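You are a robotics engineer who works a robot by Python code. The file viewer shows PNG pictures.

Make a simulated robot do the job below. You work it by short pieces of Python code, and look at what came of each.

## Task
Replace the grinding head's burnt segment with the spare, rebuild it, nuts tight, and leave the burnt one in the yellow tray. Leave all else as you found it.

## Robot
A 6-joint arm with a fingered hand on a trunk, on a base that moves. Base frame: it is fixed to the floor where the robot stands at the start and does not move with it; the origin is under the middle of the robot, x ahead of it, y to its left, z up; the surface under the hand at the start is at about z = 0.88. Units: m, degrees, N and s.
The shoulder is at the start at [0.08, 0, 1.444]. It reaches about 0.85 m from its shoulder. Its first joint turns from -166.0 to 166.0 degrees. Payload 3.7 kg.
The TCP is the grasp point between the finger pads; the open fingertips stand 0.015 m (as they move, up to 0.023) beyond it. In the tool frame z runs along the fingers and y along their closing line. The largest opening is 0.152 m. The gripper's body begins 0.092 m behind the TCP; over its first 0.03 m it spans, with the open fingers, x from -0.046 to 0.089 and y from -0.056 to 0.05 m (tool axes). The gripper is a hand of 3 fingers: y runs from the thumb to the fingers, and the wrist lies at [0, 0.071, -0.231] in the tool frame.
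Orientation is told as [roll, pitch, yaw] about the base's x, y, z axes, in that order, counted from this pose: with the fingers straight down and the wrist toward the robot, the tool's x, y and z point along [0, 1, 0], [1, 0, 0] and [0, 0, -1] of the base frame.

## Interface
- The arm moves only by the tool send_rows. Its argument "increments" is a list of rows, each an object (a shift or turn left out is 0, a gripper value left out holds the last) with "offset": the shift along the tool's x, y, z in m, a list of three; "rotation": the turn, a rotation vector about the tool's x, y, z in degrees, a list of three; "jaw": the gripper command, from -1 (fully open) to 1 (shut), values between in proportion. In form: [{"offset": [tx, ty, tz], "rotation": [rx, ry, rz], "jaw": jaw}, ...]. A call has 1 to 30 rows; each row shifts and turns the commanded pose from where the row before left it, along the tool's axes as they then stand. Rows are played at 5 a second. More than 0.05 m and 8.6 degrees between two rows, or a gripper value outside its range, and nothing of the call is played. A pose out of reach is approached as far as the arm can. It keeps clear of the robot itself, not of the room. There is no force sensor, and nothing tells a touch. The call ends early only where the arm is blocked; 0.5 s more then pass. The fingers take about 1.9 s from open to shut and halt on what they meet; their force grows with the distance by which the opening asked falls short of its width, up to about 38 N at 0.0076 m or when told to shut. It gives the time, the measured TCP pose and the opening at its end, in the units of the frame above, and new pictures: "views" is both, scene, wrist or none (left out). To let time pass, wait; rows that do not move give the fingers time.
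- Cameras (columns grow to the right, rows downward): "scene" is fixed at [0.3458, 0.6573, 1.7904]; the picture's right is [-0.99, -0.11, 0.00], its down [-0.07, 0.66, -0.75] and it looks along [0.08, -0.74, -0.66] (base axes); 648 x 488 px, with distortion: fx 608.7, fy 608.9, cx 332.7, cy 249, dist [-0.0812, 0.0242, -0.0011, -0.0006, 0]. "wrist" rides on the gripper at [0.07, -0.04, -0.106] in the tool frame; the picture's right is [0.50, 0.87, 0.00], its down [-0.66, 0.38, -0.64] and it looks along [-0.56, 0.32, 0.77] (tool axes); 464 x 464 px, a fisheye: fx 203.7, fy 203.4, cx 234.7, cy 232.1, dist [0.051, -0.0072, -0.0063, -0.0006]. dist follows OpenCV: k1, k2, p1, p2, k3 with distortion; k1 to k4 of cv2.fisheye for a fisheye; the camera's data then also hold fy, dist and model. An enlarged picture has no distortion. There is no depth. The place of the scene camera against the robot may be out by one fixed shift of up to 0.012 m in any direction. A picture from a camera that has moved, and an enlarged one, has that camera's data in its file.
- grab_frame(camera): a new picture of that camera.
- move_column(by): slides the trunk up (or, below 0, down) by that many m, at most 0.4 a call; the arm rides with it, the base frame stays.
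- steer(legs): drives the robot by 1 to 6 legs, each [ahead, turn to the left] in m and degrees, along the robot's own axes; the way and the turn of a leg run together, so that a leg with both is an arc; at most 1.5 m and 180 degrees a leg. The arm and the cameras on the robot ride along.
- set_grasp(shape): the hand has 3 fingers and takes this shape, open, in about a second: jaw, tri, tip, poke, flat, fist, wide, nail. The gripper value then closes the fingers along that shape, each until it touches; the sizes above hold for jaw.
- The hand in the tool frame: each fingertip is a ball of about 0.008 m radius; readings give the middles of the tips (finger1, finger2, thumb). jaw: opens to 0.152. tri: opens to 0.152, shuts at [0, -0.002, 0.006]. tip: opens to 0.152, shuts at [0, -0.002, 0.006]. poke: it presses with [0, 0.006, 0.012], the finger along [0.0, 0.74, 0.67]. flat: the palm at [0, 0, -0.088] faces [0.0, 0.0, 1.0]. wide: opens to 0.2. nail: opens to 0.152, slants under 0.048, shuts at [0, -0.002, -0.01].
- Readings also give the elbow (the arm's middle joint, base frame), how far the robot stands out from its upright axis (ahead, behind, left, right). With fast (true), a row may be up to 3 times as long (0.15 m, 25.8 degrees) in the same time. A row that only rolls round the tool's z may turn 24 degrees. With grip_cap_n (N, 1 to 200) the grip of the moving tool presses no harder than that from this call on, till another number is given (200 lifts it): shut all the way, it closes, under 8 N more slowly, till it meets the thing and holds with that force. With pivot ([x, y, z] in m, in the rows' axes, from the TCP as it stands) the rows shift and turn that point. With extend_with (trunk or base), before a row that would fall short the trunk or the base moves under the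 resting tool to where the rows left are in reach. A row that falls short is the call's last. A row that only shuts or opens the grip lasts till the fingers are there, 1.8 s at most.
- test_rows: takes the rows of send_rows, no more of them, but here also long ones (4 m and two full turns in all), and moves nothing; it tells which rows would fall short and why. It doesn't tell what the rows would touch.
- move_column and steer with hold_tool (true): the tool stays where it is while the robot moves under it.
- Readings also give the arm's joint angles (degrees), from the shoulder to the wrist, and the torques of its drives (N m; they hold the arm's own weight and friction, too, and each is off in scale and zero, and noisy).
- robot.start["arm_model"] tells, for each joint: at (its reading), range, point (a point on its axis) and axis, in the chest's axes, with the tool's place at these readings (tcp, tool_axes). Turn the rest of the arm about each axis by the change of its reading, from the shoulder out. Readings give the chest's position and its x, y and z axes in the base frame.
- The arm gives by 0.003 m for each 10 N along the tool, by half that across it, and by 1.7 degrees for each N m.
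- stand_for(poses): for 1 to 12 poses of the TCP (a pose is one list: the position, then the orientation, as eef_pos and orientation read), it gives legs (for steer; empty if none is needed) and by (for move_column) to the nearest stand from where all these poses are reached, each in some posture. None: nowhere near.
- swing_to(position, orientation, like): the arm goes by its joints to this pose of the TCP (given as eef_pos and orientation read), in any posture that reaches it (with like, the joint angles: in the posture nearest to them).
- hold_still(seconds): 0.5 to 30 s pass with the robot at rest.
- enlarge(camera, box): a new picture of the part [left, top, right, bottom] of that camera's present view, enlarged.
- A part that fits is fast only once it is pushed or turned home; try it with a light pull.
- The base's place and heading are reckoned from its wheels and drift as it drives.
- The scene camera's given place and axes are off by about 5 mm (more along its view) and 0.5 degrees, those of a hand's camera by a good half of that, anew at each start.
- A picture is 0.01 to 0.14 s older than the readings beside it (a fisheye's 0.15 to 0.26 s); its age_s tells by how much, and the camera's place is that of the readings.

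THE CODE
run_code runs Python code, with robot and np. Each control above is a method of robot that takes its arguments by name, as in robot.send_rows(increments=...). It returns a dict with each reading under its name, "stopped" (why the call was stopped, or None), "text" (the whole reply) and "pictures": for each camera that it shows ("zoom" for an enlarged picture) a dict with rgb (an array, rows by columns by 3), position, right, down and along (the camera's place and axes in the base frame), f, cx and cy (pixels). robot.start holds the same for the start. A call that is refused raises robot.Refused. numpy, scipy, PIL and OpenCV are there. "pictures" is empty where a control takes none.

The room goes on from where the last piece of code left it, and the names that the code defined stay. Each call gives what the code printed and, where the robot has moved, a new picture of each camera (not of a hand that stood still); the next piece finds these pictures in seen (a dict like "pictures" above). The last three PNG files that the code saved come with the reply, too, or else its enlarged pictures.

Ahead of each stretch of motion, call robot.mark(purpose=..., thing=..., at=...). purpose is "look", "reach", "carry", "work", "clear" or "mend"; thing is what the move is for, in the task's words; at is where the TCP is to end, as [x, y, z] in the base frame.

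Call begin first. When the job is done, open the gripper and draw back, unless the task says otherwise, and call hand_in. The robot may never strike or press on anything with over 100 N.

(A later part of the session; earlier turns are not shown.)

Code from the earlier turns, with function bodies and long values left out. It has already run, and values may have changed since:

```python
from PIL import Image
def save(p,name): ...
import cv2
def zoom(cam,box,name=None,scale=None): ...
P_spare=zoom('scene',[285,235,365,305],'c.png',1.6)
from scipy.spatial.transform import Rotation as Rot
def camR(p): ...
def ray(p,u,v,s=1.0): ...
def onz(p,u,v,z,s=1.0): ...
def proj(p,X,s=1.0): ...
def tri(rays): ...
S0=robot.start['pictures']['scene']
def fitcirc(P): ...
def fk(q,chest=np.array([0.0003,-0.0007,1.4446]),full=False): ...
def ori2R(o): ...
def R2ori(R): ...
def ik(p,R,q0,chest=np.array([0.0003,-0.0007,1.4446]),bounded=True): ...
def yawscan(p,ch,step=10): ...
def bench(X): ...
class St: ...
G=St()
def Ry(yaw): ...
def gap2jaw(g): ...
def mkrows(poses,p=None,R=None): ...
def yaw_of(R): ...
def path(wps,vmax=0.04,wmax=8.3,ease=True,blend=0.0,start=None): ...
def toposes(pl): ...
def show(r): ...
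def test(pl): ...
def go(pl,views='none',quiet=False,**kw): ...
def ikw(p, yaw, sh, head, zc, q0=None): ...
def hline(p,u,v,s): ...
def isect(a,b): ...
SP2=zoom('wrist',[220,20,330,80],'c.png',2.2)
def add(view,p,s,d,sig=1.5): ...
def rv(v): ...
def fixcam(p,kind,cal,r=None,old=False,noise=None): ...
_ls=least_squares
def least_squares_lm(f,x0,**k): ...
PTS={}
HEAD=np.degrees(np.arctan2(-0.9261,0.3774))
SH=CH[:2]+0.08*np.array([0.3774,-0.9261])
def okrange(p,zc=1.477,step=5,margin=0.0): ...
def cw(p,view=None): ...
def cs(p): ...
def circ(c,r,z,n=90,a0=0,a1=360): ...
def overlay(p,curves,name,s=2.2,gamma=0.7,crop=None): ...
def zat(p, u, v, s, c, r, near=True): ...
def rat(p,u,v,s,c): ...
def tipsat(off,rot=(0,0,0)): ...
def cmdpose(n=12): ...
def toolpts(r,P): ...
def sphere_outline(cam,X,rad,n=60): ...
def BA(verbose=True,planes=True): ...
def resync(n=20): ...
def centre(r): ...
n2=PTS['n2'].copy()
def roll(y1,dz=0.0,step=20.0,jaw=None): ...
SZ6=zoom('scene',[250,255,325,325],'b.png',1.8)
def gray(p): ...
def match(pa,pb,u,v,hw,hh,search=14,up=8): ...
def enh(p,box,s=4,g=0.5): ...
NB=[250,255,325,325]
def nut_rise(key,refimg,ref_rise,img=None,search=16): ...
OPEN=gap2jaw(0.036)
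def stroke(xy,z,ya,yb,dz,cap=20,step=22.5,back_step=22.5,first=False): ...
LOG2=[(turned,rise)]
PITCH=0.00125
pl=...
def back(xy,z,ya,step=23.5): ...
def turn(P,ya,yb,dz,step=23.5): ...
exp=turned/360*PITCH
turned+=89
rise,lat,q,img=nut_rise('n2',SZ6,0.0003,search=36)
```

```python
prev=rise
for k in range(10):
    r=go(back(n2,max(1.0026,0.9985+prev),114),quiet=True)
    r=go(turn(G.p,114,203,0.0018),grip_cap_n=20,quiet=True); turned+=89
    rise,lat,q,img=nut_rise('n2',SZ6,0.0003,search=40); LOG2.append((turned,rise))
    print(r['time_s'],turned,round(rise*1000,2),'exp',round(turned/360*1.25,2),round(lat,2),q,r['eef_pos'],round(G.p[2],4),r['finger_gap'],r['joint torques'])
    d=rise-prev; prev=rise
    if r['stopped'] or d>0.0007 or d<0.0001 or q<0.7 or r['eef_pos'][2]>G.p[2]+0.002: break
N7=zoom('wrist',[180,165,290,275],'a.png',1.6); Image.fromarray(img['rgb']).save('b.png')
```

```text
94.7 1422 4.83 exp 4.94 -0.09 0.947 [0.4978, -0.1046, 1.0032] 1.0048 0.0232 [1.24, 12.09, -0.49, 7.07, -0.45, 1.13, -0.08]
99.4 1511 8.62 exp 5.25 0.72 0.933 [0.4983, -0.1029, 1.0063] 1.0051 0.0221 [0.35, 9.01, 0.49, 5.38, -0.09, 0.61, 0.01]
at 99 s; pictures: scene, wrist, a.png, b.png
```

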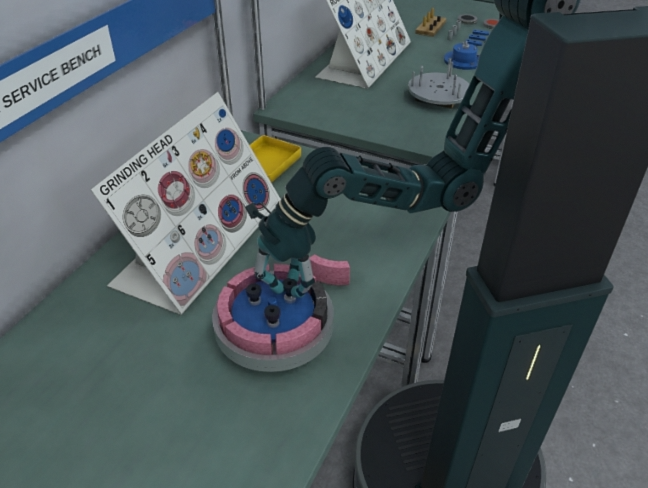

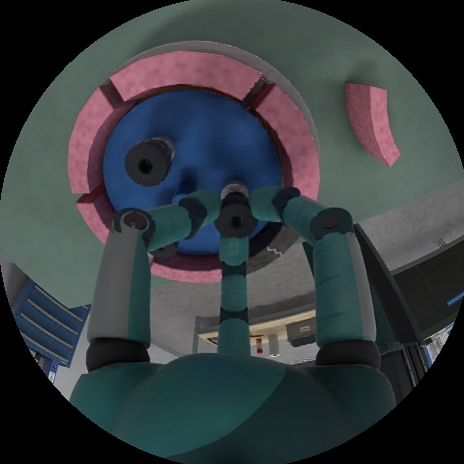

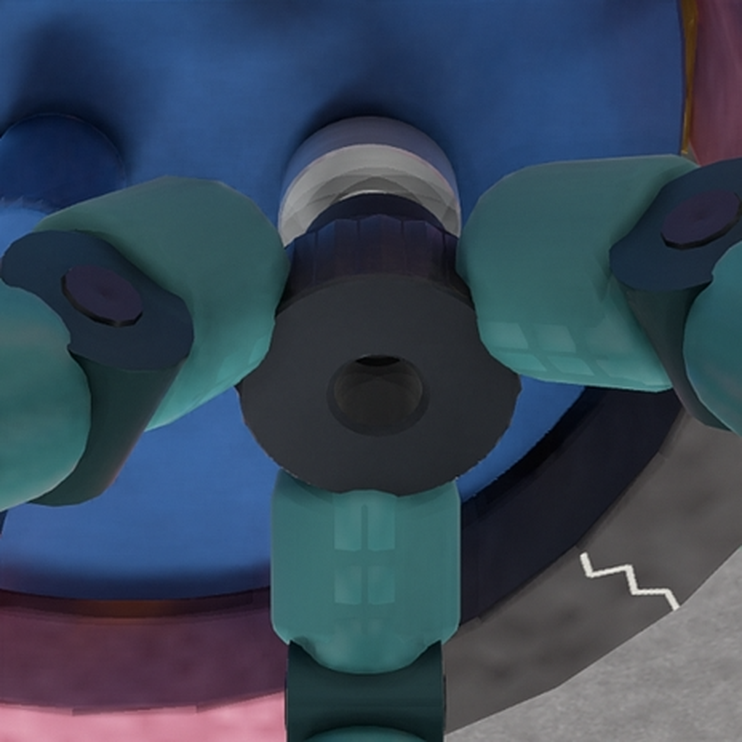

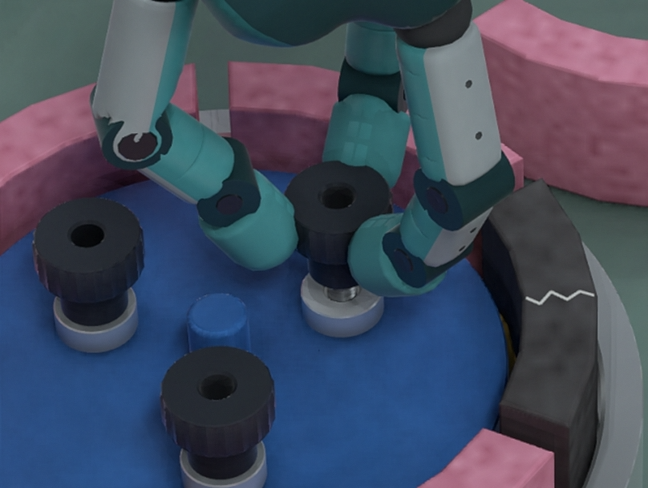

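```python
print('spare bottom',zat(cs(P_spare),789,553,1.6,PTS['s0'],1e-3+rat(cs(P_spare),789,553,1.6,PTS['s0'])))
def zvert(p,u,v,s,c):
    o,d=ray(p,u,v,s); t=((np.array(c[:2])-o[:2])@d[:2])/(d[:2]@d[:2]); return o[2]+t*d[2]
print(zvert(cs(P_spare),789,553,1.6,PTS['s0']),zvert(cw(SP2,'W2'),68,701,2.2,PTS['s3']))
S=cs(S0)
print('board',onz(S,181,313,0.885),onz(S,281,199,0.885),'edge',onz(S,308,487,0.884),onz(S,461,188,0.884))
PARK={'n2':np.array([0.515,-0.395]),'n1':np.array([0.537,-0.335]),'n3':np.array([0.559,-0.275])}
overlay(S,[circ(c,0.0145,0.885,20) for c in PARK.values()]+[circ((0.385,-0.40),0.076,0.885,50)],'a.png',1.6,1.0)
for k,c in PARK.items(): print(k,ikw([c[0],c[1],0.906],140,SH,HEAD,1.477),ikw([c[0],c[1],1.04],140,SH,HEAD,1.477))
```

```text
spare bottom 0.8852557971165823
0.8842298883107305 0.8844710982997919
board [ 0.7262 -0.1142  0.885 ] [ 0.5999 -0.5188  0.885 ] edge [0.415  0.2165 0.884 ] [ 0.1537 -0.6311  0.884 ]
n2 (array([ -63.,    5.,    0.,   91.,  -24.,  -64., -141.]), np.float64(0.0), True) (array([ -63.,   11.,    0.,  115.,  -22.,  -91., -152.]), np.float64(0.0), True)
n1 (array([ -73.,    9.,    0.,   86.,  -29.,  -68., -130.]), np.float64(0.0), True) (array([ -73.,   14.,    0.,  110.,  -27.,  -93., -144.]), np.float64(0.0), True)
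n3 (array([ -82.,   15.,    0.,   78.,  -33.,  -70., -121.]), np.float64(0.0), True) (array([ -82.,   19.,    0.,  102.,  -31.,  -94., -136.]), np.float64(0.0), True)
at 99 s; pictures: a.png
```

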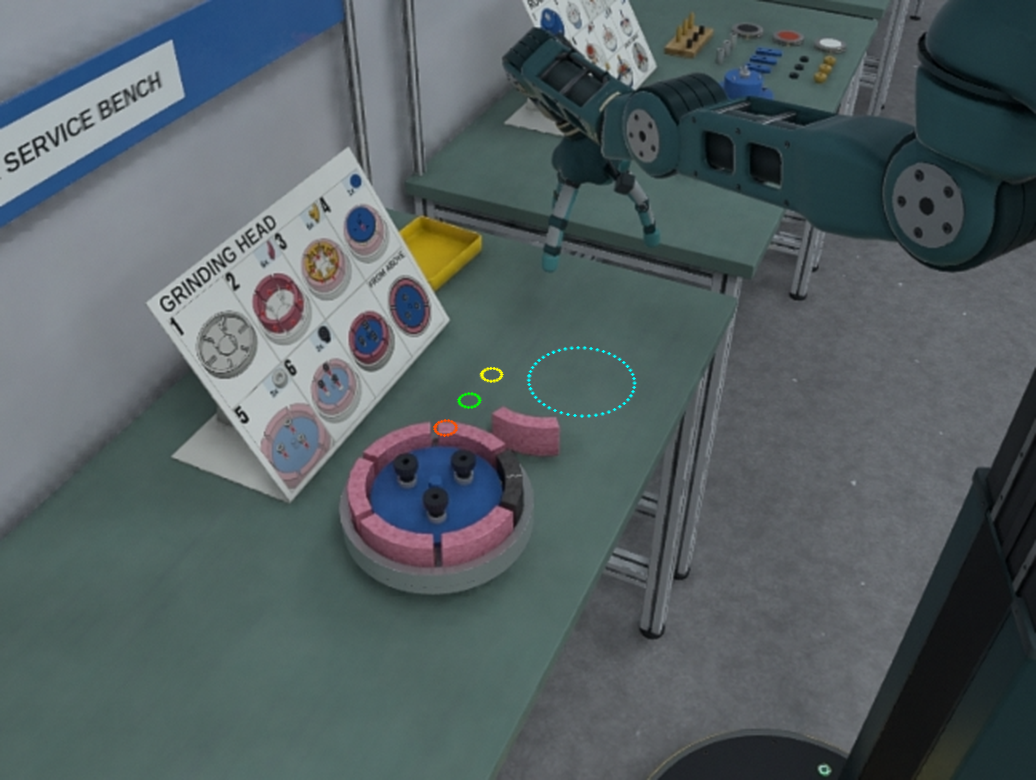

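```python
ZT=0.8843
c=PARK['n2']
pl=path([((n2[0],n2[1],1.022),201,1.0)],vmax=0.009,ease=False)
pl+=path([((n2[0]+0.001,n2[1]-0.02,1.038),196,1.0),((0.506,-0.22,1.035),175,1.0),((c[0],c[1],0.965),142,1.0),((c[0],c[1],0.916),140,1.0)],vmax=0.035,blend=0.8,start=pl[-1])
pl+=path([((c[0],c[1],0.9058),140,1.0)],vmax=0.004,ease=False,start=pl[-1])
test(pl)
robot.mark(purpose='carry',thing='first nut',at=[float(c[0]),float(c[1]),0.906])
r=go(pl)
Na=zoom('wrist',[180,165,290,275],'a.png',1.6)
u,v=proj(cs(S0),[c[0],c[1],0.9])[0]; Sa=zoom('scene',[int(u-40),int(v-35),int(u+40),int(v+25)],'b.png',1.3)
Sb=zoom('scene',NB,'c.png',1.6)
```

```text
17 every row is in reach
fingertips at the last pose, as now bent (base frame): [[0.496, -0.402, 0.9], [0.518, -0.378, 0.901], [0.529, -0.407, 0.9]]
t 103.3 pos [0.514, -0.3947, 0.9068] ori [-0.1, 0.0, 140.3] gap 0.022 stopped None
  tips [[0.0164, 0.0103, 0.0058], [-0.0143, 0.0093, 0.0041], [0.0, -0.0165, 0.006]] q [-62.8, 5.2, 0.0, 91.8, -23.8, -64.2, -141.1] tq [0.82, 8.95, -0.09, 4.36, -0.3, 0.59, -0.02] chest [0.1003, -0.2472, 1.4773]
  err mm [-1.   0.3  1. ]
at 103 s; pictures: scene, wrist, a.png, b.png, c.png
```

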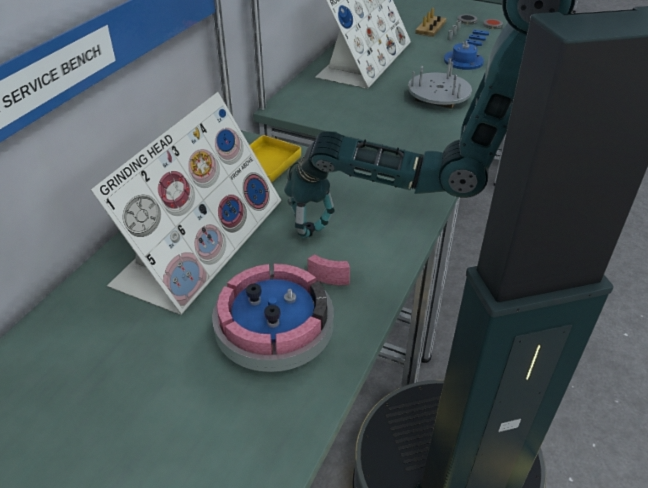

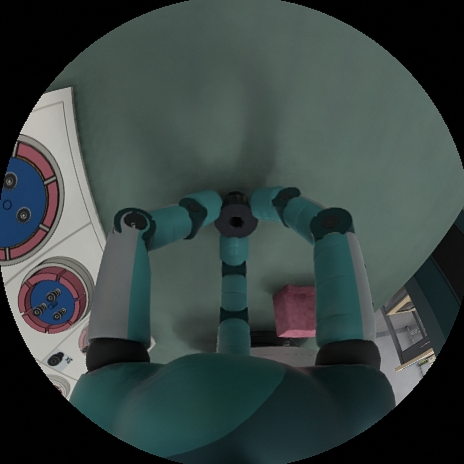

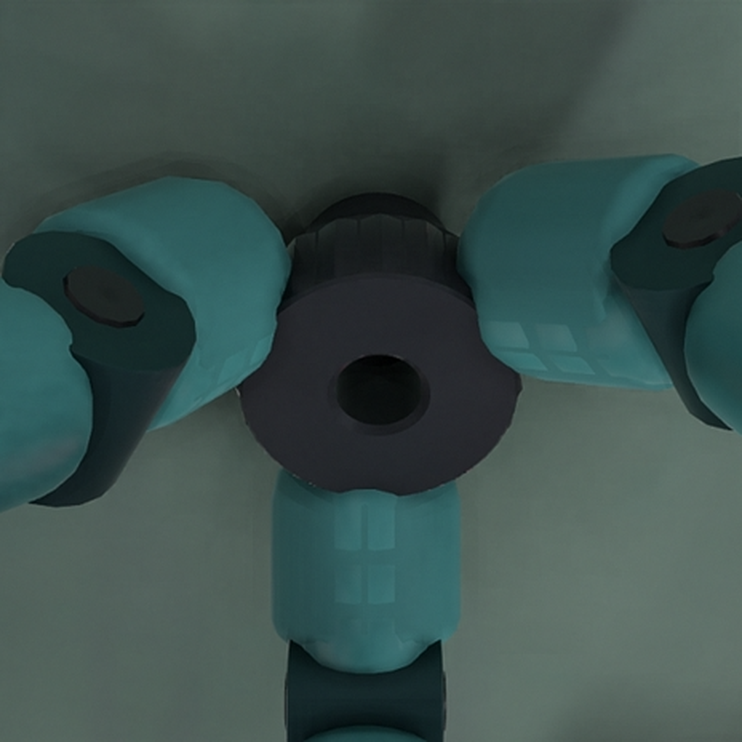

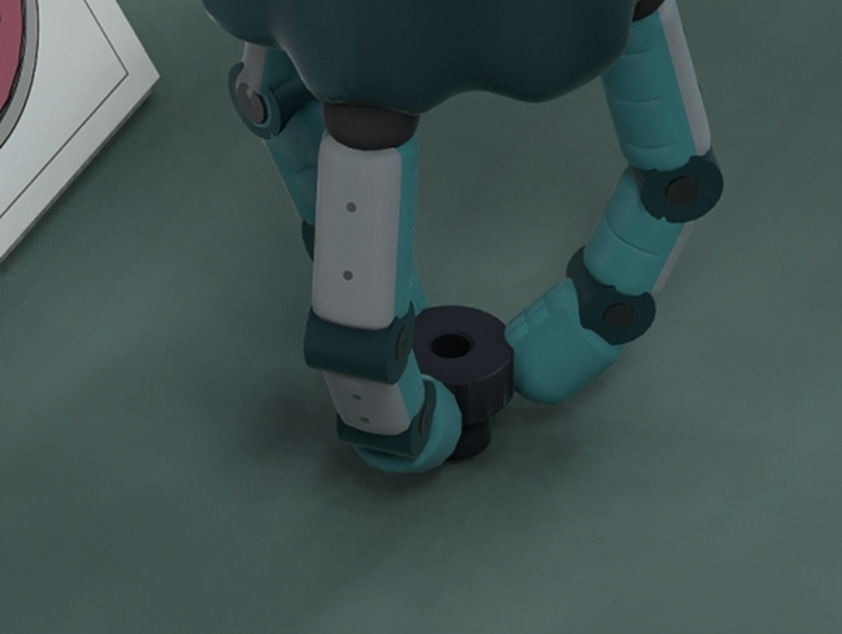

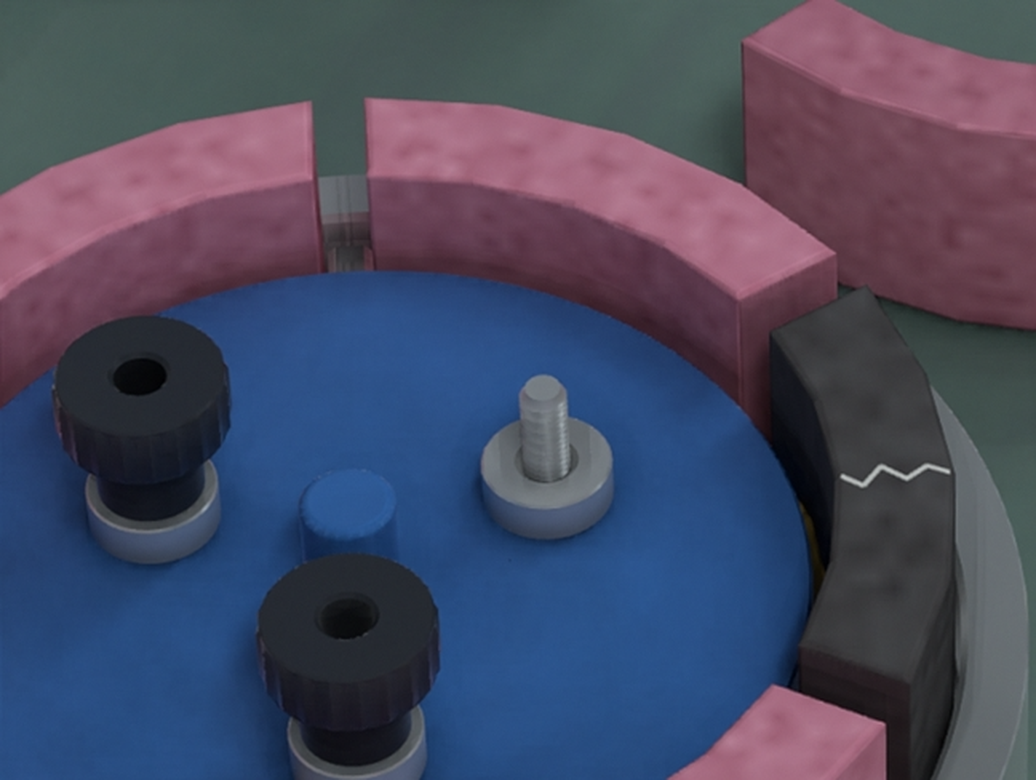

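```python
def ikR(p,R,q0,zc):
    Rz=Rot.from_euler('z',-HEAD,degrees=True).as_matrix()
    pp=Rz@np.array([p[0]-SH[0],p[1]-SH[1],p[2]])+np.array([0.08,0,0])
    return ik(pp,Rz@R,q0,np.array([0,0,zc]),bounded=False)
def scan(p,zc,tt=0,tw=0,rels=(90,75,60,45,30,15,0)):
    rad=np.degrees(np.arctan2(p[1]-SH[1],p[0]-SH[0])); out=[]
    q=np.array([-(rad-HEAD),35,0,65,-35,-100,-100])
    ax=np.array([-np.sin(np.radians(rad)),np.cos(np.radians(rad)),0])
    for rel in rels:
        R=rv(ax*np.radians(tw))@Ry(rad+rel)@rv([np.radians(tt),0,0])
        q,e=ikR(p,R,q,zc); out.append((round(q[5]),round(q[3]),round(e*1000)))
    return out
for k in ('n1','n3','n2'):
    p=PTS[k].copy(); p[2]=1.003
    for zc in (1.479,1.47):
        for tt,tw in ((0,0),(3,0),(-3,0),(0,3),(0,-3),(0,-6),(0,6)):
            print(k,zc,tt,tw,scan(p,zc,tt,tw))
```

```text
n1 1.479 0 0 [(-103, 63, 0), (-109, 55, 0), (-114, 47, 0), (-117, 37, 0), (-116, 26, 0), (-113, 14, 2), (-114, 13, 3)]
n1 1.479 3 0 [(-103, 62, 0), (-109, 52, 0), (-113, 40, 0), (-113, 24, 0), (-112, 14, 6), (-115, 13, 11), (-115, 14, 13)]
n1 1.479 -3 0 [(-102, 65, 0), (-109, 58, 0), (-114, 52, 0), (-118, 45, 0), (-120, 39, 0), (-121, 34, 0), (-122, 32, 0)]
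n1 1.479 0 3 [(-103, 58, 0), (-108, 49, 0), (-112, 37, 0), (-110, 18, 0), (-112, 13, 7), (-114, 13, 12), (-115, 13, 13)]
n1 1.479 0 -3 [(-102, 68, 0), (-109, 61, 0), (-114, 54, 0), (-118, 46, 0), (-121, 40, 0), (-121, 35, 0), (-122, 32, 0)]
n1 1.479 0 -6 [(-101, 72, 0), (-108, 66, 0), (-114, 60, 0), (-119, 54, 0), (-122, 49, 0), (-124, 45, 0), (-125, 44, 0)]
n1 1.479 0 6 [(-103, 52, 0), (-107, 40, 0), (-107, 20, 0), (-109, 14, 9), (-114, 13, 17), (-116, 13, 21), (-117, 14, 23)]
n1 1.47 0 0 [(-104, 65, 0), (-110, 57, 0), (-116, 49, 0), (-119, 40, 0), (-120, 31, 0), (-118, 21, 0), (-115, 14, 1)]
n1 1.47 3 0 [(-104, 63, 0), (-110, 54, 0), (-115, 43, 0), (-116, 30, 0), (-113, 13, 4), (-116, 14, 9), (-117, 13, 10)]
n1 1.47 -3 0 [(-104, 66, 0), (-110, 60, 0), (-116, 54, 0), (-120, 47, 0), (-123, 42, 0), (-124, 38, 0), (-124, 36, 0)]
n1 1.47 0 3 [(-104, 60, 0), (-110, 51, 0), (-114, 41, 0), (-115, 27, 0), (-113, 14, 4), (-116, 14, 9), (-117, 14, 10)]
n1 1.47 0 -3 [(-103, 69, 0), (-110, 63, 0), (-116, 56, 0), (-120, 49, 0), (-123, 43, 0), (-124, 38, 0), (-124, 36, 0)]
n1 1.47 0 -6 [(-102, 74, 0), (-110, 67, 0), (-116, 61, 0), (-121, 56, 0), (-124, 51, 0), (-126, 47, 0), (-127, 46, 0)]
n1 1.47 0 6 [(-104, 54, 0), (-109, 43, 0), (-111, 28, 0), (-110, 14, 6), (-115, 13, 14), (-117, 13, 19), (-118, 13, 20)]
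n3 1.479 0 0 [(-104, 68, 0), (-111, 61, 0), (-117, 53, 0), (-121, 46, 0), (-123, 39, 0), (-123, 33, 0), (-123, 31, 0)]
n3 1.479 3 0 [(-104, 66, 0), (-111, 58, 0), (-116, 48, 0), (-119, 38, 0), (-118, 25, 0), (-115, 14, 3), (-116, 13, 5)]
n3 1.479 -3 0 [(-104, 69, 0), (-111, 63, 0), (-117, 57, 0), (-121, 52, 0), (-124, 47, 0), (-126, 44, 0), (-127, 43, 0)]
n3 1.479 0 3 [(-105, 63, 0), (-111, 55, 0), (-116, 46, 0), (-118, 36, 0), (-117, 23, 0), (-115, 13, 3), (-116, 13, 5)]
n3 1.479 0 -3 [(-104, 72, 0), (-111, 66, 0), (-117, 59, 0), (-121, 53, 0), (-125, 48, 0), (-126, 44, 0), (-127, 43, 0)]
n3 1.479 0 -6 [(-103, 76, 0), (-110, 70, 0), (-116, 65, 0), (-122, 59, 0), (-125, 55, 0), (-128, 52, 0), (-128, 51, 0)]
n3 1.479 0 6 [(-105, 58, 0), (-110, 48, 0), (-114, 36, 0), (-110, 13, 1), (-114, 13, 8), (-117, 13, 13), (-118, 13, 14)]
n3 1.47 0 0 [(-106, 70, 0), (-112, 63, 0), (-118, 55, 0), (-123, 48, 0), (-125, 42, 0), (-126, 37, 0), (-126, 35, 0)]
n3 1.47 3 0 [(-106, 68, 0), (-113, 60, 0), (-118, 51, 0), (-121, 41, 0), (-122, 30, 0), (-116, 13, 0), (-117, 14, 2)]
n3 1.47 -3 0 [(-106, 71, 0), (-112, 65, 0), (-118, 59, 0), (-123, 54, 0), (-127, 50, 0), (-128, 46, 0), (-129, 45, 0)]
n3 1.47 0 3 [(-106, 65, 0), (-113, 57, 0), (-118, 48, 0), (-121, 39, 0), (-121, 29, 0), (-116, 13, 0), (-117, 14, 2)]
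n3 1.47 0 -3 [(-105, 74, 0), (-112, 67, 0), (-118, 61, 0), (-123, 55, 0), (-127, 50, 0), (-129, 47, 0), (-129, 45, 0)]
n3 1.47 0 -6 [(-104, 77, 0), (-111, 72, 0), (-118, 66, 0), (-123, 61, 0), (-127, 57, 0), (-130, 54, 0), (-130, 53, 0)]
n3 1.47 0 6 [(-106, 60, 0), (-112, 51, 0), (-116, 40, 0), (-116, 25, 0), (-115, 13, 5), (-118, 13, 10), (-119, 13, 12)]
n2 1.479 0 0 [(-110, 84, 0), (-118, 79, 0), (-125, 74, 0), (-131, 69, 0), (-135, 65, 0), (-138, 63, 0), (-139, 62, 0)]
n2 1.479 3 0 [(-110, 83, 0), (-118, 77, 0), (-125, 70, 0), (-131, 65, 0), (-135, 60, 0), (-138, 57, 0), (-139, 56, 0)]
n2 1.479 -3 0 [(-110, 85, 0), (-117, 81, 0), (-124, 77, 0), (-130, 73, 0), (-135, 70, 0), (-138, 68, 0), (-139, 67, 0)]
n2 1.479 0 3 [(-111, 81, 0), (-118, 75, 0), (-125, 69, 0), (-131, 64, 0), (-135, 60, 0), (-138, 57, 0), (-139, 56, 0)]
n2 1.479 0 -3 [(-109, 88, 0), (-117, 83, 0), (-124, 78, 0), (-130, 74, 0), (-135, 70, 0), (-138, 68, 0), (-139, 67, 0)]
n2 1.479 0 -6 [(-108, 91, 0), (-116, 86, 0), (-123, 82, 0), (-129, 78, 0), (-134, 75, 0), (-137, 73, 0), (-138, 72, 0)]
n2 1.479 0 6 [(-112, 77, 0), (-119, 70, 0), (-125, 64, 0), (-131, 58, 0), (-134, 53, 0), (-137, 50, 0), (-137, 48, 0)]
n2 1.47 0 0 [(-111, 86, 0), (-119, 80, 0), (-126, 75, 0), (-132, 71, 0), (-137, 67, 0), (-140, 65, 0), (-141, 64, 0)]
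n2 1.47 3 0 [(-111, 84, 0), (-119, 78, 0), (-126, 72, 0), (-132, 66, 0), (-137, 62, 0), (-140, 59, 0), (-141, 58, 0)]
n2 1.47 -3 0 [(-112, 87, 0), (-119, 82, 0), (-126, 78, 0), (-132, 75, 0), (-137, 72, 0), (-140, 70, 0), (-141, 69, 0)]
n2 1.47 0 3 [(-113, 82, 0), (-120, 76, 0), (-127, 71, 0), (-132, 66, 0), (-137, 62, 0), (-140, 59, 0), (-141, 58, 0)]
n2 1.47 0 -3 [(-110, 89, 0), (-118, 84, 0), (-125, 79, 0), (-132, 75, 0), (-136, 72, 0), (-140, 70, 0), (-141, 69, 0)]
n2 1.47 0 -6 [(-109, 92, 0), (-117, 88, 0), (-124, 83, 0), (-131, 80, 0), (-136, 77, 0), (-139, 75, 0), (-140, 74, 0)]
n2 1.47 0 6 [(-113, 78, 0), (-120, 72, 0), (-127, 66, 0), (-132, 60, 0), (-136, 55, 0), (-139, 52, 0), (-140, 51, 0)]
at 103 s; pictures: none, as the robot has not moved
```

```python
from scipy.ndimage import map_coordinates, gaussian_filter
def edgefit(cams,model,x0,search=(10,5,3),show_name=None,mask=None,prior=None,thr=1.5):
    """model(x)-> list of 3D polylines; fits x to colour edges in the given pictures"""
    if isinstance(cams,dict): cams=[cams]
    ims=[np.dstack([gaussian_filter(np.sqrt(c['rgb'][...,k].astype(float))*16,0.9) for k in range(3)]) for c in cams]
    x=np.array(x0,float)
    for w in search:
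        data=[]
        for ci,(c,im) in enumerate(zip(cams,ims)):
            curves=model(x,ci)
            for li,X in enumerate(curves):
                uv=proj(c,X); t=np.gradient(uv,axis=0); t/=np.linalg.norm(t,axis=1)[:,None]+1e-9; n=np.c_[-t[:,1],t[:,0]]
                s=np.arange(-w,w+0.01,0.25); P=uv[:,None,:]+s[None,:,None]*n[:,None,:]
                g=np.sqrt(sum(np.gradient(map_coordinates(im[...,k],[P[...,1],P[...,0]],order=1,mode='nearest'),0.25,axis=1)**2 for k in range(3)))
                g2=g*np.exp(-0.5*(s/(w*0.9))**2); j=g2.argmax(1); gm=g[np.arange(len(j)),j]
                ok=(gm>thr)&(j>0)&(j<len(s)-1)&(uv[:,0]>2)&(uv[:,1]>2)&(uv[:,0]<im.shape[1]-3)&(uv[:,1]<im.shape[0]-3)
                if mask is not None: ok&=mask(c,uv)
                data.append((ci,li,ok,uv+s[j][:,None]*n,n))
        def f(y):
            cv=[model(y,ci) for ci in range(len(cams))]
            res=[((proj(cams[ci],cv[ci][li])-q)*n).sum(1)[ok] for ci,li,ok,q,n in data]
            if prior is not None: res.append((y-np.array(x0))/np.array(prior))
            return np.concatenate(res)
        s_=_ls(f,x,loss='cauchy',f_scale=max(0.6,w/5),x_scale=1e-3); x=s_.x
    res=f(x)
    if show_name:
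        for ci,c in enumerate(cams): overlay(c,model(x,ci),show_name[ci] if isinstance(show_name,(list,tuple)) else show_name,1.6)
    return x,float(np.median(np.abs(res))),int((np.abs(res)<1).sum()),len(res)
def notfinger(c,uv):
    im=c['rgb'].astype(float); m=(im[...,1]>im[...,0]*1.35+4)&(im[...,1]>im[...,2]*0.85)&(im[...,2]>im[...,0]*1.3)
    m=cv2.dilate(cv2.morphologyEx(m.astype(np.uint8),cv2.MORPH_OPEN,np.ones((5,5),np.uint8)),np.ones((9,9),np.uint8))
    u=np.clip(uv[:,0].round().astype(int),0,m.shape[1]-1); v=np.clip(uv[:,1].round().astype(int),0,m.shape[0]-1)
    return m[v,u]==0
def camdir(c,X): d=np.array(X[:2])-c['position'][:2]; return np.degrees(np.arctan2(d[1],d[0]))
def cwc(p,r=None):
    """wrist picture with the camera placed by the commanded pose"""
    r=G.last if r is None else r
    c=cw(p); Rr=ori2R(r['orientation']); D=G.R@Rr.T
    c['position']=G.p+D@(c['position']-np.array(r['eef_pos']))
    for k in ('right','down','along'): c[k]=D@c[k]
    return c
def find_nut(c,X0,name=None):
    a=camdir(c,X0)
    m=lambda x,ci:[circ(x,0.0141,X0[2],70,a-85,a+85),circ(x,0.0050,X0[2],24,a+95,a+265)]
    return edgefit(c,m,X0[:2],search=(14,7,3),show_name=name,mask=notfinger)
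n1=PTS['n1'].copy(); c=PARK['n2']
robot.mark(purpose='clear',thing='first nut',at=[float(c[0]),float(c[1]),0.94])
r=go([(G.p.copy(),G.yaw,gap2jaw(0.044))],quiet=True)
pl=path([((c[0],c[1],0.94),138,None),((0.52,-0.27,1.025),122,None),((n1[0],n1[1]-0.015,1.032),92,None),((n1[0],n1[1],1.022),90,None)],vmax=0.04,blend=0.7)
test(pl)
robot.mark(purpose='reach',thing='second nut',at=[float(n1[0]),float(n1[1]),1.002])
r=go(pl)
Na=zoom('wrist',[180,145,290,255])
print(find_nut(cw(Na),n1),find_nut(cwc(Na),n1,'a.png'),n1)
```

```text
11 would fall short: row 8, 9, 10 (row 8: joint 5 at its end (1 is at the shoulder); short by 0.01 m and 2.0 degrees; no clear posture reaches the last pose from here; it does with the base -0.1 m ahead and 0.0 to the left; it does with the tool turned by [11.0, -11.0, 0.0] degrees about the base axes; with extend_with the robot looks for a place from which the rows are in reach)
fingertips at the last pose, as now bent (base frame): [[0.536, -0.076, 1.017], [0.588, -0.076, 1.017], [0.562, -0.121, 1.017]]
t 107.0 pos [0.5446, -0.1766, 1.0292] ori [-0.2, 0.1, 104.5] gap 0.0446 stopped None
  tips [[0.0257, 0.0146, 0.0062], [-0.0258, 0.0144, 0.006], [-0.0001, -0.0296, 0.0063]] q [-96.2, 28.5, 0.0, 83.4, -43.8, -115.2, -94.4] tq [-0.65, 12.52, -0.26, 3.92, -0.67, -0.02, 0.08] chest [0.0987, -0.2475, 1.4775]
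  err mm [-17.3996 -86.4875   7.2   ]
numpy/_core/fromnumeric.py:3860: RuntimeWarning: Mean of empty slice.
  return _methods._mean(a, axis=axis, dtype=dtype,
numpy/_core/_methods.py:144: RuntimeWarning: invalid value encountered in scalar divide
  ret = ret.dtype.type(ret / rcount)
(array([ 0.562 , -0.0901]), nan, 0, 0) (array([ 0.5633, -0.0911]), 1.3764891866735314, 22, 60) [ 0.562  -0.0901  1.001 ]
at 107 s; pictures: scene, wrist, a.png
```

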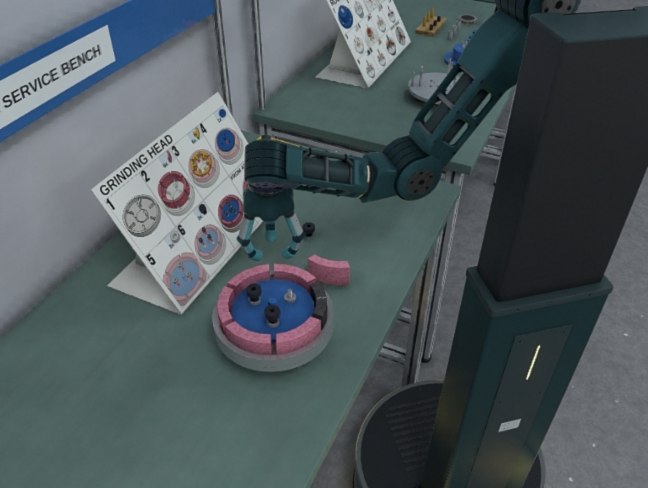

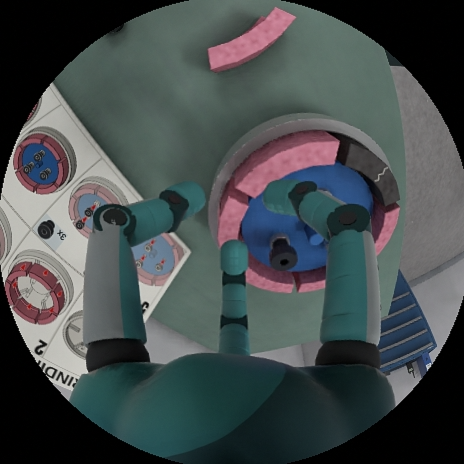

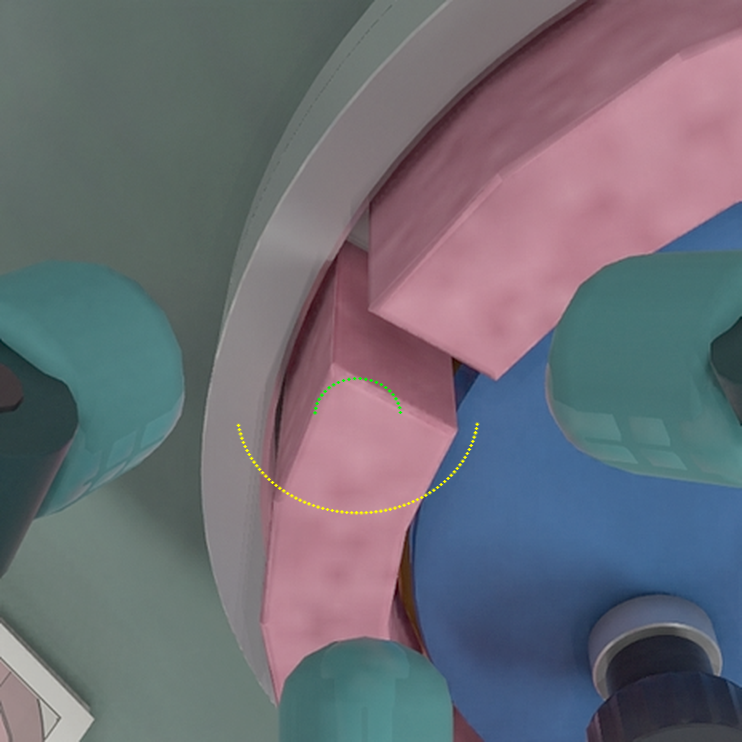

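```python
print(G.last['text'][:400])
_go=go
def go(pl,check=True,**kw):
    if check and len(pl)<=30:
        t=robot.test_rows(increments=mkrows(toposes(pl)))
        if 'every row is in reach' not in t['text']: raise RuntimeError('NOT PLAYED: '+t['text'])
    r=_go(pl,**kw)
    if np.linalg.norm(np.array(r['eef_pos'])-G.p)>0.008 or r['stopped']:
        print('OFF AIM',r['text'][:300]); resync()
    return r
resync()
pl=path([((n1[0],n1[1]-0.01,1.026),103,None),((n1[0],n1[1],1.020),100,None)],vmax=0.035,blend=0.5)
r=go(pl)
Na=zoom('wrist',[180,145,290,255])
print(find_nut(cw(Na),n1),find_nut(cwc(Na),n1,'a.png'),n1)
for y in (84,86,88,90): print(y,ikw([n1[0],n1[1],1.0025],y,SH,HEAD,1.477))
```

```text
time_s: 107.0
eef_pos: [0.5446, -0.1766, 1.0292]
orientation: [-0.2, 0.1, 104.5]
finger_gap: 0.0446
shape: jaw
fingertips: [[0.0257, 0.0146, 0.0062], [-0.0258, 0.0144, 0.006], [-0.0001, -0.0296, 0.0063]]
joint angles: [-96.2, 28.5, 0.0, 83.4, -43.8, -115.2, -94.4]
joint torques: [-0.65, 12.52, -0.26, 3.92, -0.67, -0.02, 0.08]
elbow: [0.3011, -0.2291, 1.1905]
out of reach, approached as far as the 
cmd [ 0.5451 -0.1736  1.0282] [ -0.1286   0.0195 104.5872] was [ 0.562  -0.0901  1.022 ] 90.0
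t 108.6 pos [0.563, -0.089, 1.0203] ori [0.1, 0.0, 100.0] gap 0.0446 stopped None
  tips [[0.0257, 0.0146, 0.0062], [-0.0258, 0.0144, 0.006], [-0.0001, -0.0296, 0.0063]] q [-103.5, 41.7, 0.0, 56.9, -39.0, -113.0, -75.5] tq [-0.2, 15.78, -0.04, 3.81, -0.42, -0.08, 0.12] chest [0.1008, -0.2465, 1.4777]
  err mm [1.0004 1.1125 0.3   ]
(array([ 0.5605, -0.0903]), 0.2968515238889941, 74, 91) (array([ 0.5593, -0.0915]), 0.39886629568204357, 74, 91) [ 0.562  -0.0901  1.001 ]
84 (array([-102.,   46.,    0.,   44.,  -33., -115.,  -57.]), np.float64(0.0), False)
86 (array([-102.,   45.,    0.,   46.,  -34., -115.,  -59.]), np.float64(0.0), True)
88 (array([-103.,   45.,    0.,   47.,  -34., -114.,  -61.]), np.float64(0.0), True)
90 (array([-103.,   44.,    0.,   48.,  -35., -114.,  -63.]), np.float64(0.0), True)
at 109 s; pictures: scene, wrist, a.png
```

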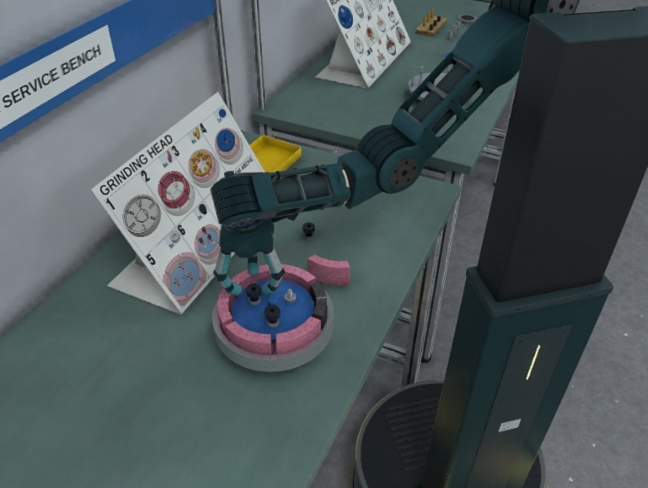

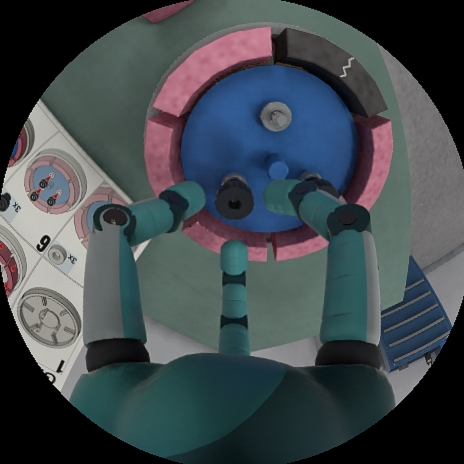

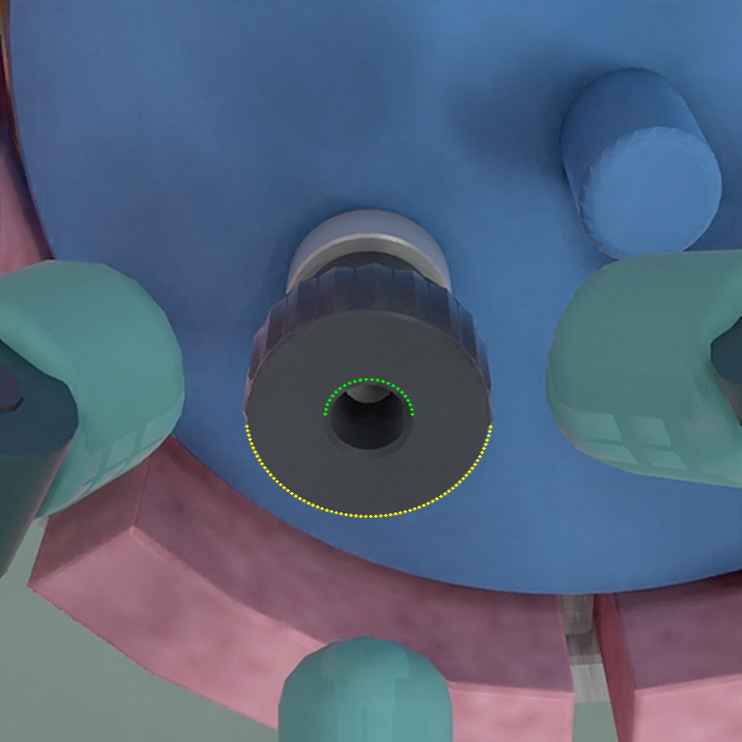

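```python
NUT={'n2':n2[:2].copy(),'n1':np.array([0.5604,-0.0906])}
OPEN=gap2jaw(0.034)
c=NUT['n1']
ref1=zoom('scene',NB)
r=go(path([((c[0],c[1],1.012),95,gap2jaw(0.038)),((c[0],c[1],1.0022),88,OPEN)],vmax=0.007,wmax=5))
robot.mark(purpose='work',thing='second nut',at=[float(c[0]),float(c[1]),1.003])
r=go(turn(G.p,88,200,0.0004,step=16),grip_cap_n=200); turned=112
print(nut_rise('n1',Sb if False else SZ6,0.0,search=12)[:3])
Na=zoom('wrist',[180,165,290,275],'a.png',1.4); Sa=zoom('scene',[230,255,305,325],'b.png')
```

```text
t 109.9 pos [0.56, -0.0909, 1.0026] ori [0.0, 0.1, 88.0] gap 0.0343 stopped None
  tips [[0.0218, 0.0124, 0.0057], [-0.0241, 0.0137, 0.0069], [0.001, -0.0259, 0.0059]] q [-102.7, 44.7, 0.0, 47.0, -34.4, -114.1, -61.3] tq [0.18, 15.28, -0.26, 4.2, -0.39, -0.2, 0.04] chest [0.1006, -0.2467, 1.4777]
  err mm [-0.4 -0.3  0.4]
t 112.6 pos [0.5634, -0.0893, 1.0006] ori [0.4, 0.2, -159.7] gap 0.021 stopped None
  tips [[0.0162, 0.0086, 0.0058], [-0.0162, 0.0096, 0.0067], [-0.0001, -0.0171, 0.0053]] q [-97.5, 22.1, 0.0, 88.1, -6.7, -70.6, -170.6] tq [0.33, 11.95, 0.16, 5.95, -0.25, -0.09, -0.09] chest [0.1018, -0.2469, 1.4783]
  err mm [ 3.   1.3 -2. ]
(np.float64(0.0003695351444911233), np.float64(0.10920788189528159), 0.971)
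at 113 s; pictures: scene, wrist, a.png, b.png
```

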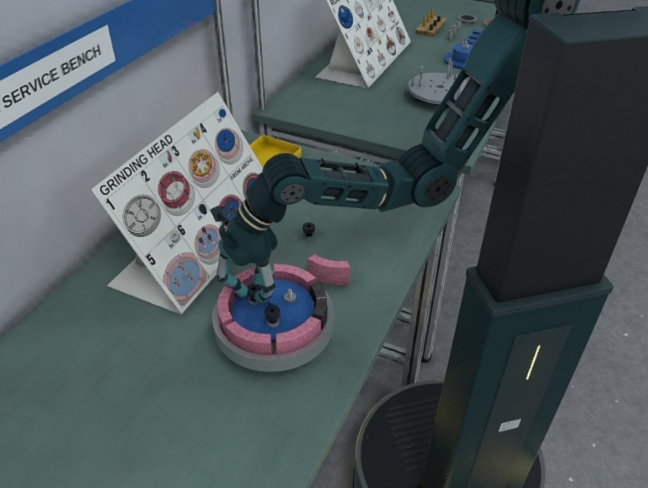

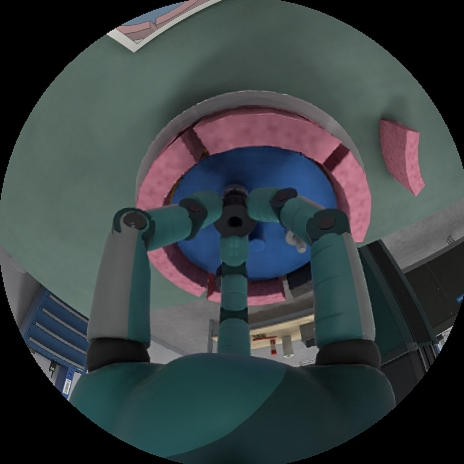

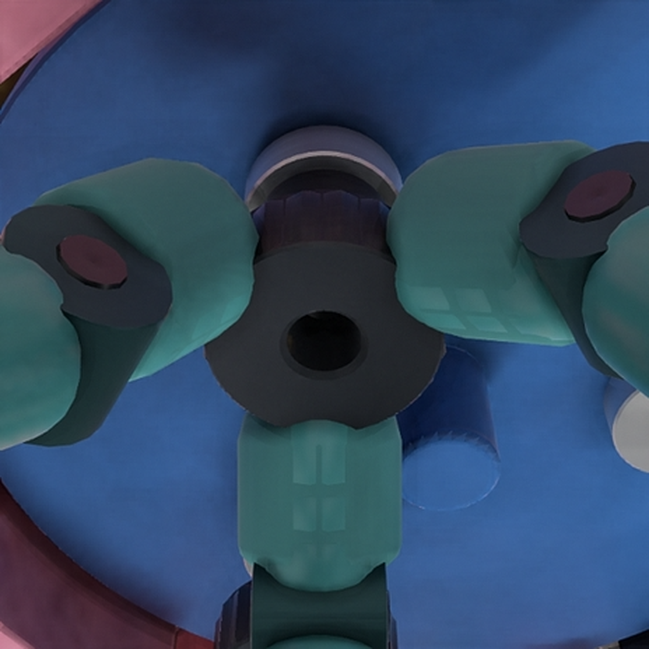

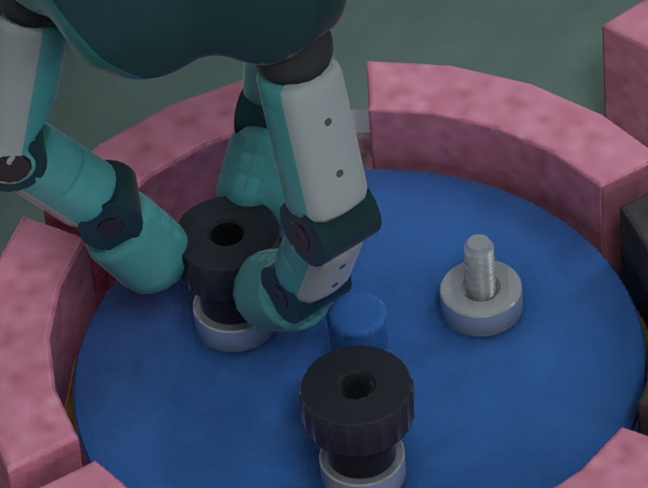

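```python
NUT['n1']=np.array([0.5614,-0.0902])
def unscrew(key,ya,yb,turned,prev,ref,maxn=15):
    c=NUT[key]
    for k in range(maxn):
        r=go(back(c,max(1.0022,0.9985+prev),ya),quiet=True)
        last=turned+(yb-ya)>1380
        r=go(turn(G.p,ya,yb,0.0018 if last else 0.0006),grip_cap_n=20,quiet=True); turned+=yb-ya
        rise,lat,q,img=nut_rise(key,ref,0.0,search=40)
        print(r['time_s'],turned,round(rise*1000,2),'exp',round(turned/360*1.25,2),round(lat,2),q,r['eef_pos'],round(G.p[2],4),r['finger_gap'])
        d=rise-prev; prev=rise
        if r['stopped'] or d>0.0009 or d<0.0001 or q<0.7 or r['eef_pos'][2]>G.p[2]+0.0025: break
    return turned,prev,img
turned,rise,img=unscrew('n1',88,200,turned,0.00037,SZ6)
Na=zoom('wrist',[180,165,290,275],'a.png',1.4); Image.fromarray(img['rgb']).save('b.png')
```

```text
117.9 224 0.74 exp 0.78 0.22 0.967 [0.5628, -0.0894, 1.0018] 1.0028 0.0229
122.9 336 1.2 exp 1.17 0.1 0.965 [0.5625, -0.0881, 1.0033] 1.0028 0.0231
127.6 448 1.57 exp 1.56 -0.04 0.956 [0.5619, -0.0905, 1.0044] 1.0028 0.0219
133.2 560 1.85 exp 1.94 0.3 0.965 [0.5618, -0.0894, 1.0026] 1.0028 0.0236
138.3 672 2.31 exp 2.33 -0.07 0.97 [0.5637, -0.0894, 1.0028] 1.0028 0.0224
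143.9 784 2.68 exp 2.72 0.04 0.973 [0.5625, -0.0901, 1.0015] 1.0028 0.0237
149.1 896 3.05 exp 3.11 0.15 0.975 [0.5629, -0.0894, 1.0026] 1.0028 0.0217
154.4 1008 3.51 exp 3.5 0.29 0.971 [0.5618, -0.0905, 1.0034] 1.0028 0.0236
159.8 1120 3.88 exp 3.89 0.15 0.966 [0.5637, -0.0884, 1.0024] 1.0028 0.0219
165.1 1232 4.25 exp 4.28 0.26 0.962 [0.563, -0.0904, 1.0022] 1.003 0.0229
170.0 1344 4.62 exp 4.67 -0.13 0.972 [0.5632, -0.0897, 1.0031] 1.0033 0.0238
174.9 1456 4.99 exp 5.06 0.22 0.977 [0.5634, -0.0901, 1.0024] 1.0049 0.0237
180.5 1568 7.76 exp 5.44 2.04 0.972 [0.5609, -0.0889, 1.0051] 1.0053 0.0233
at 180 s; pictures: scene, wrist, a.png, b.png
```

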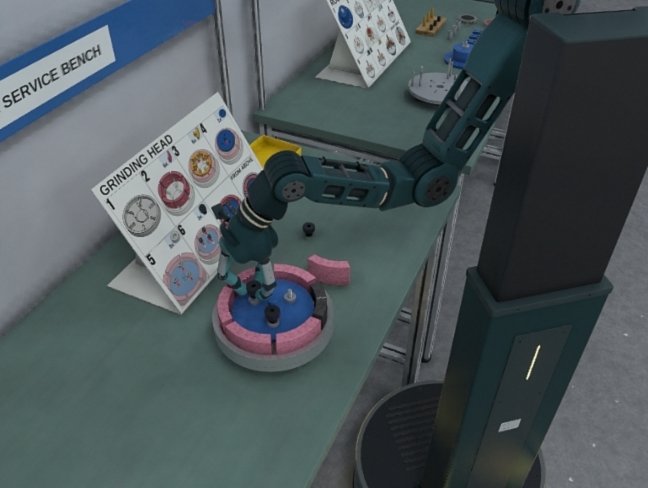

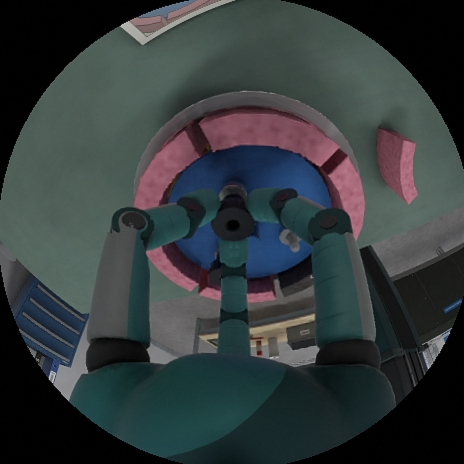

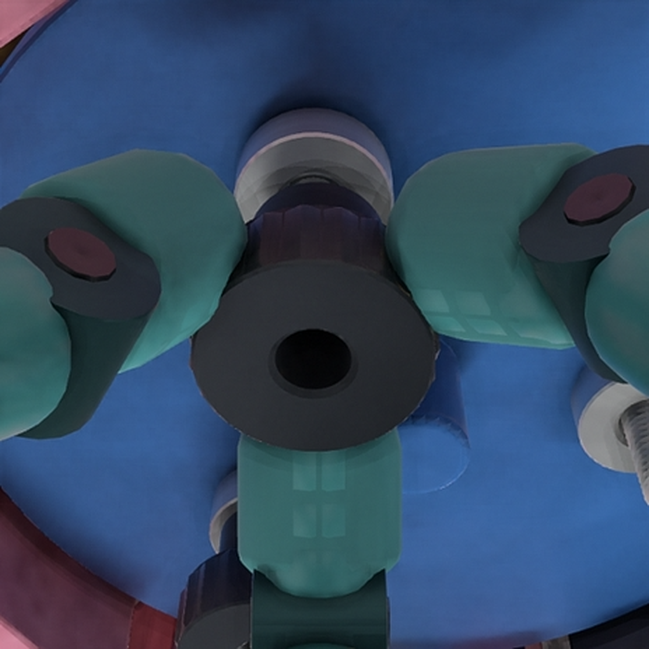

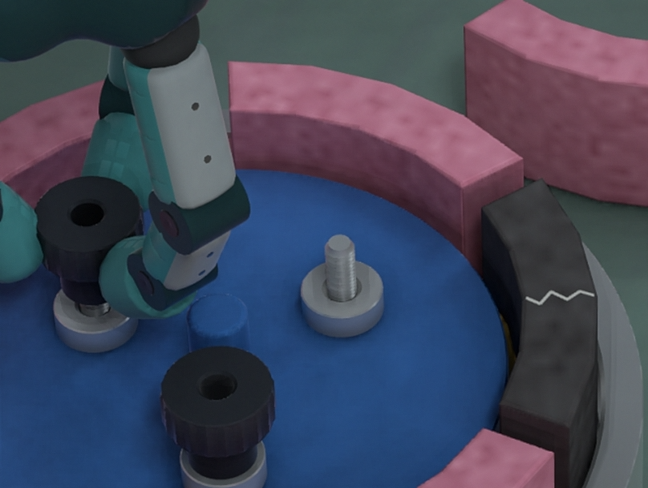

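```python
def park_nut(key,label,zset=0.9058):
    c=PARK[key]; s=NUT[key]
    pl=path([((s[0],s[1],1.022),G.yaw-2,1.0)],vmax=0.009,ease=False)
    pl+=path([((s[0],s[1]-0.02,1.038),G.yaw-7,1.0),((0.5*(s[0]+c[0]),-0.205,1.033),170,1.0),((c[0],c[1],0.975),143,1.0),((c[0],c[1],0.916),140,1.0)],vmax=0.035,blend=0.7,start=pl[-1])
    pl+=path([((c[0],c[1],zset),140,1.0)],vmax=0.004,ease=False,start=pl[-1])
    robot.mark(purpose='carry',thing=label,at=[float(c[0]),float(c[1]),0.906])
    r=go(pl)
    p=zoom('wrist',[180,165,290,275],'a.png',1.0)
    robot.mark(purpose='clear',thing=label,at=[float(c[0]),float(c[1]),0.94])
    r=go([(G.p.copy(),G.yaw,gap2jaw(0.044))],quiet=True)
park_nut('n1','second nut')
n3=PTS['n3'].copy(); c=PARK['n1']
pl=path([((c[0],c[1],0.945),139,None),((0.533,-0.25,1.025),132,None),((n3[0],n3[1]-0.015,1.028),119,None),((n3[0],n3[1],1.020),116,None)],vmax=0.04,blend=0.7)
robot.mark(purpose='reach',thing='third nut',at=[float(n3[0]),float(n3[1]),1.002])
r=go(pl)
Na=zoom('wrist',[180,145,290,255])
print(find_nut(cw(Na),n3),find_nut(cwc(Na),n3,'b.png'),n3)
for y in (100,102,104,206,208,209): print(y,ikw([n3[0],n3[1],1.0035],y,SH,HEAD,1.477))
```

```text
t 184.2 pos [0.5358, -0.3365, 0.9048] ori [-0.2, -0.1, 140.3] gap 0.024 stopped None
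  tips [[0.0151, 0.0091, 0.0056], [-0.0165, 0.0099, 0.0048], [-0.0005, -0.0183, 0.0052]] q [-72.8, 9.1, 0.0, 86.5, -29.2, -67.6, -130.6] tq [0.61, 8.25, 0.16, 5.48, -0.48, 0.39, -0.02] chest [0.101, -0.2471, 1.477]
  err mm [-1.2 -1.5 -1. ]
t 188.1 pos [0.5142, -0.0405, 1.0213] ori [0.0, 0.3, 115.9] gap 0.0445 stopped None
  tips [[0.026, 0.0146, 0.0055], [-0.0264, 0.015, 0.0059], [0.0007, -0.03, 0.0056]] q [-112.2, 36.5, 0.0, 67.3, -41.6, -112.4, -85.0] tq [0.94, 13.69, -0.24, 4.48, -0.39, -0.03, 0.01] chest [0.1013, -0.2468, 1.477]
  err mm [-3.1264  0.7901  1.3   ]
(array([ 0.518 , -0.0383]), 0.4810816155611758, 67, 91) (array([ 0.5205, -0.0398]), 0.431565084706246, 64, 88) [ 0.5173 -0.0413  1.0012]
100 (array([-111.,   40.,    0.,   56.,  -37., -116.,  -68.]), np.float64(0.0), False)
102 (array([-111.,   40.,    0.,   57.,  -37., -115.,  -70.]), np.float64(0.0), True)
104 (array([-111.,   39.,    0.,   58.,  -38., -114.,  -71.]), np.float64(0.0), True)
206 (array([-105.,   20.,    0.,   91.,   -8.,  -73., -169.]), np.float64(0.0), True)
208 (array([-105.,   20.,    0.,   92.,   -6.,  -72., -171.]), np.float64(0.0), True)
209 (array([-105.,   20.,    0.,   92.,   -5.,  -72., -172.]), np.float64(0.0), False)
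at 188 s; pictures: scene, wrist, a.png, b.png
```

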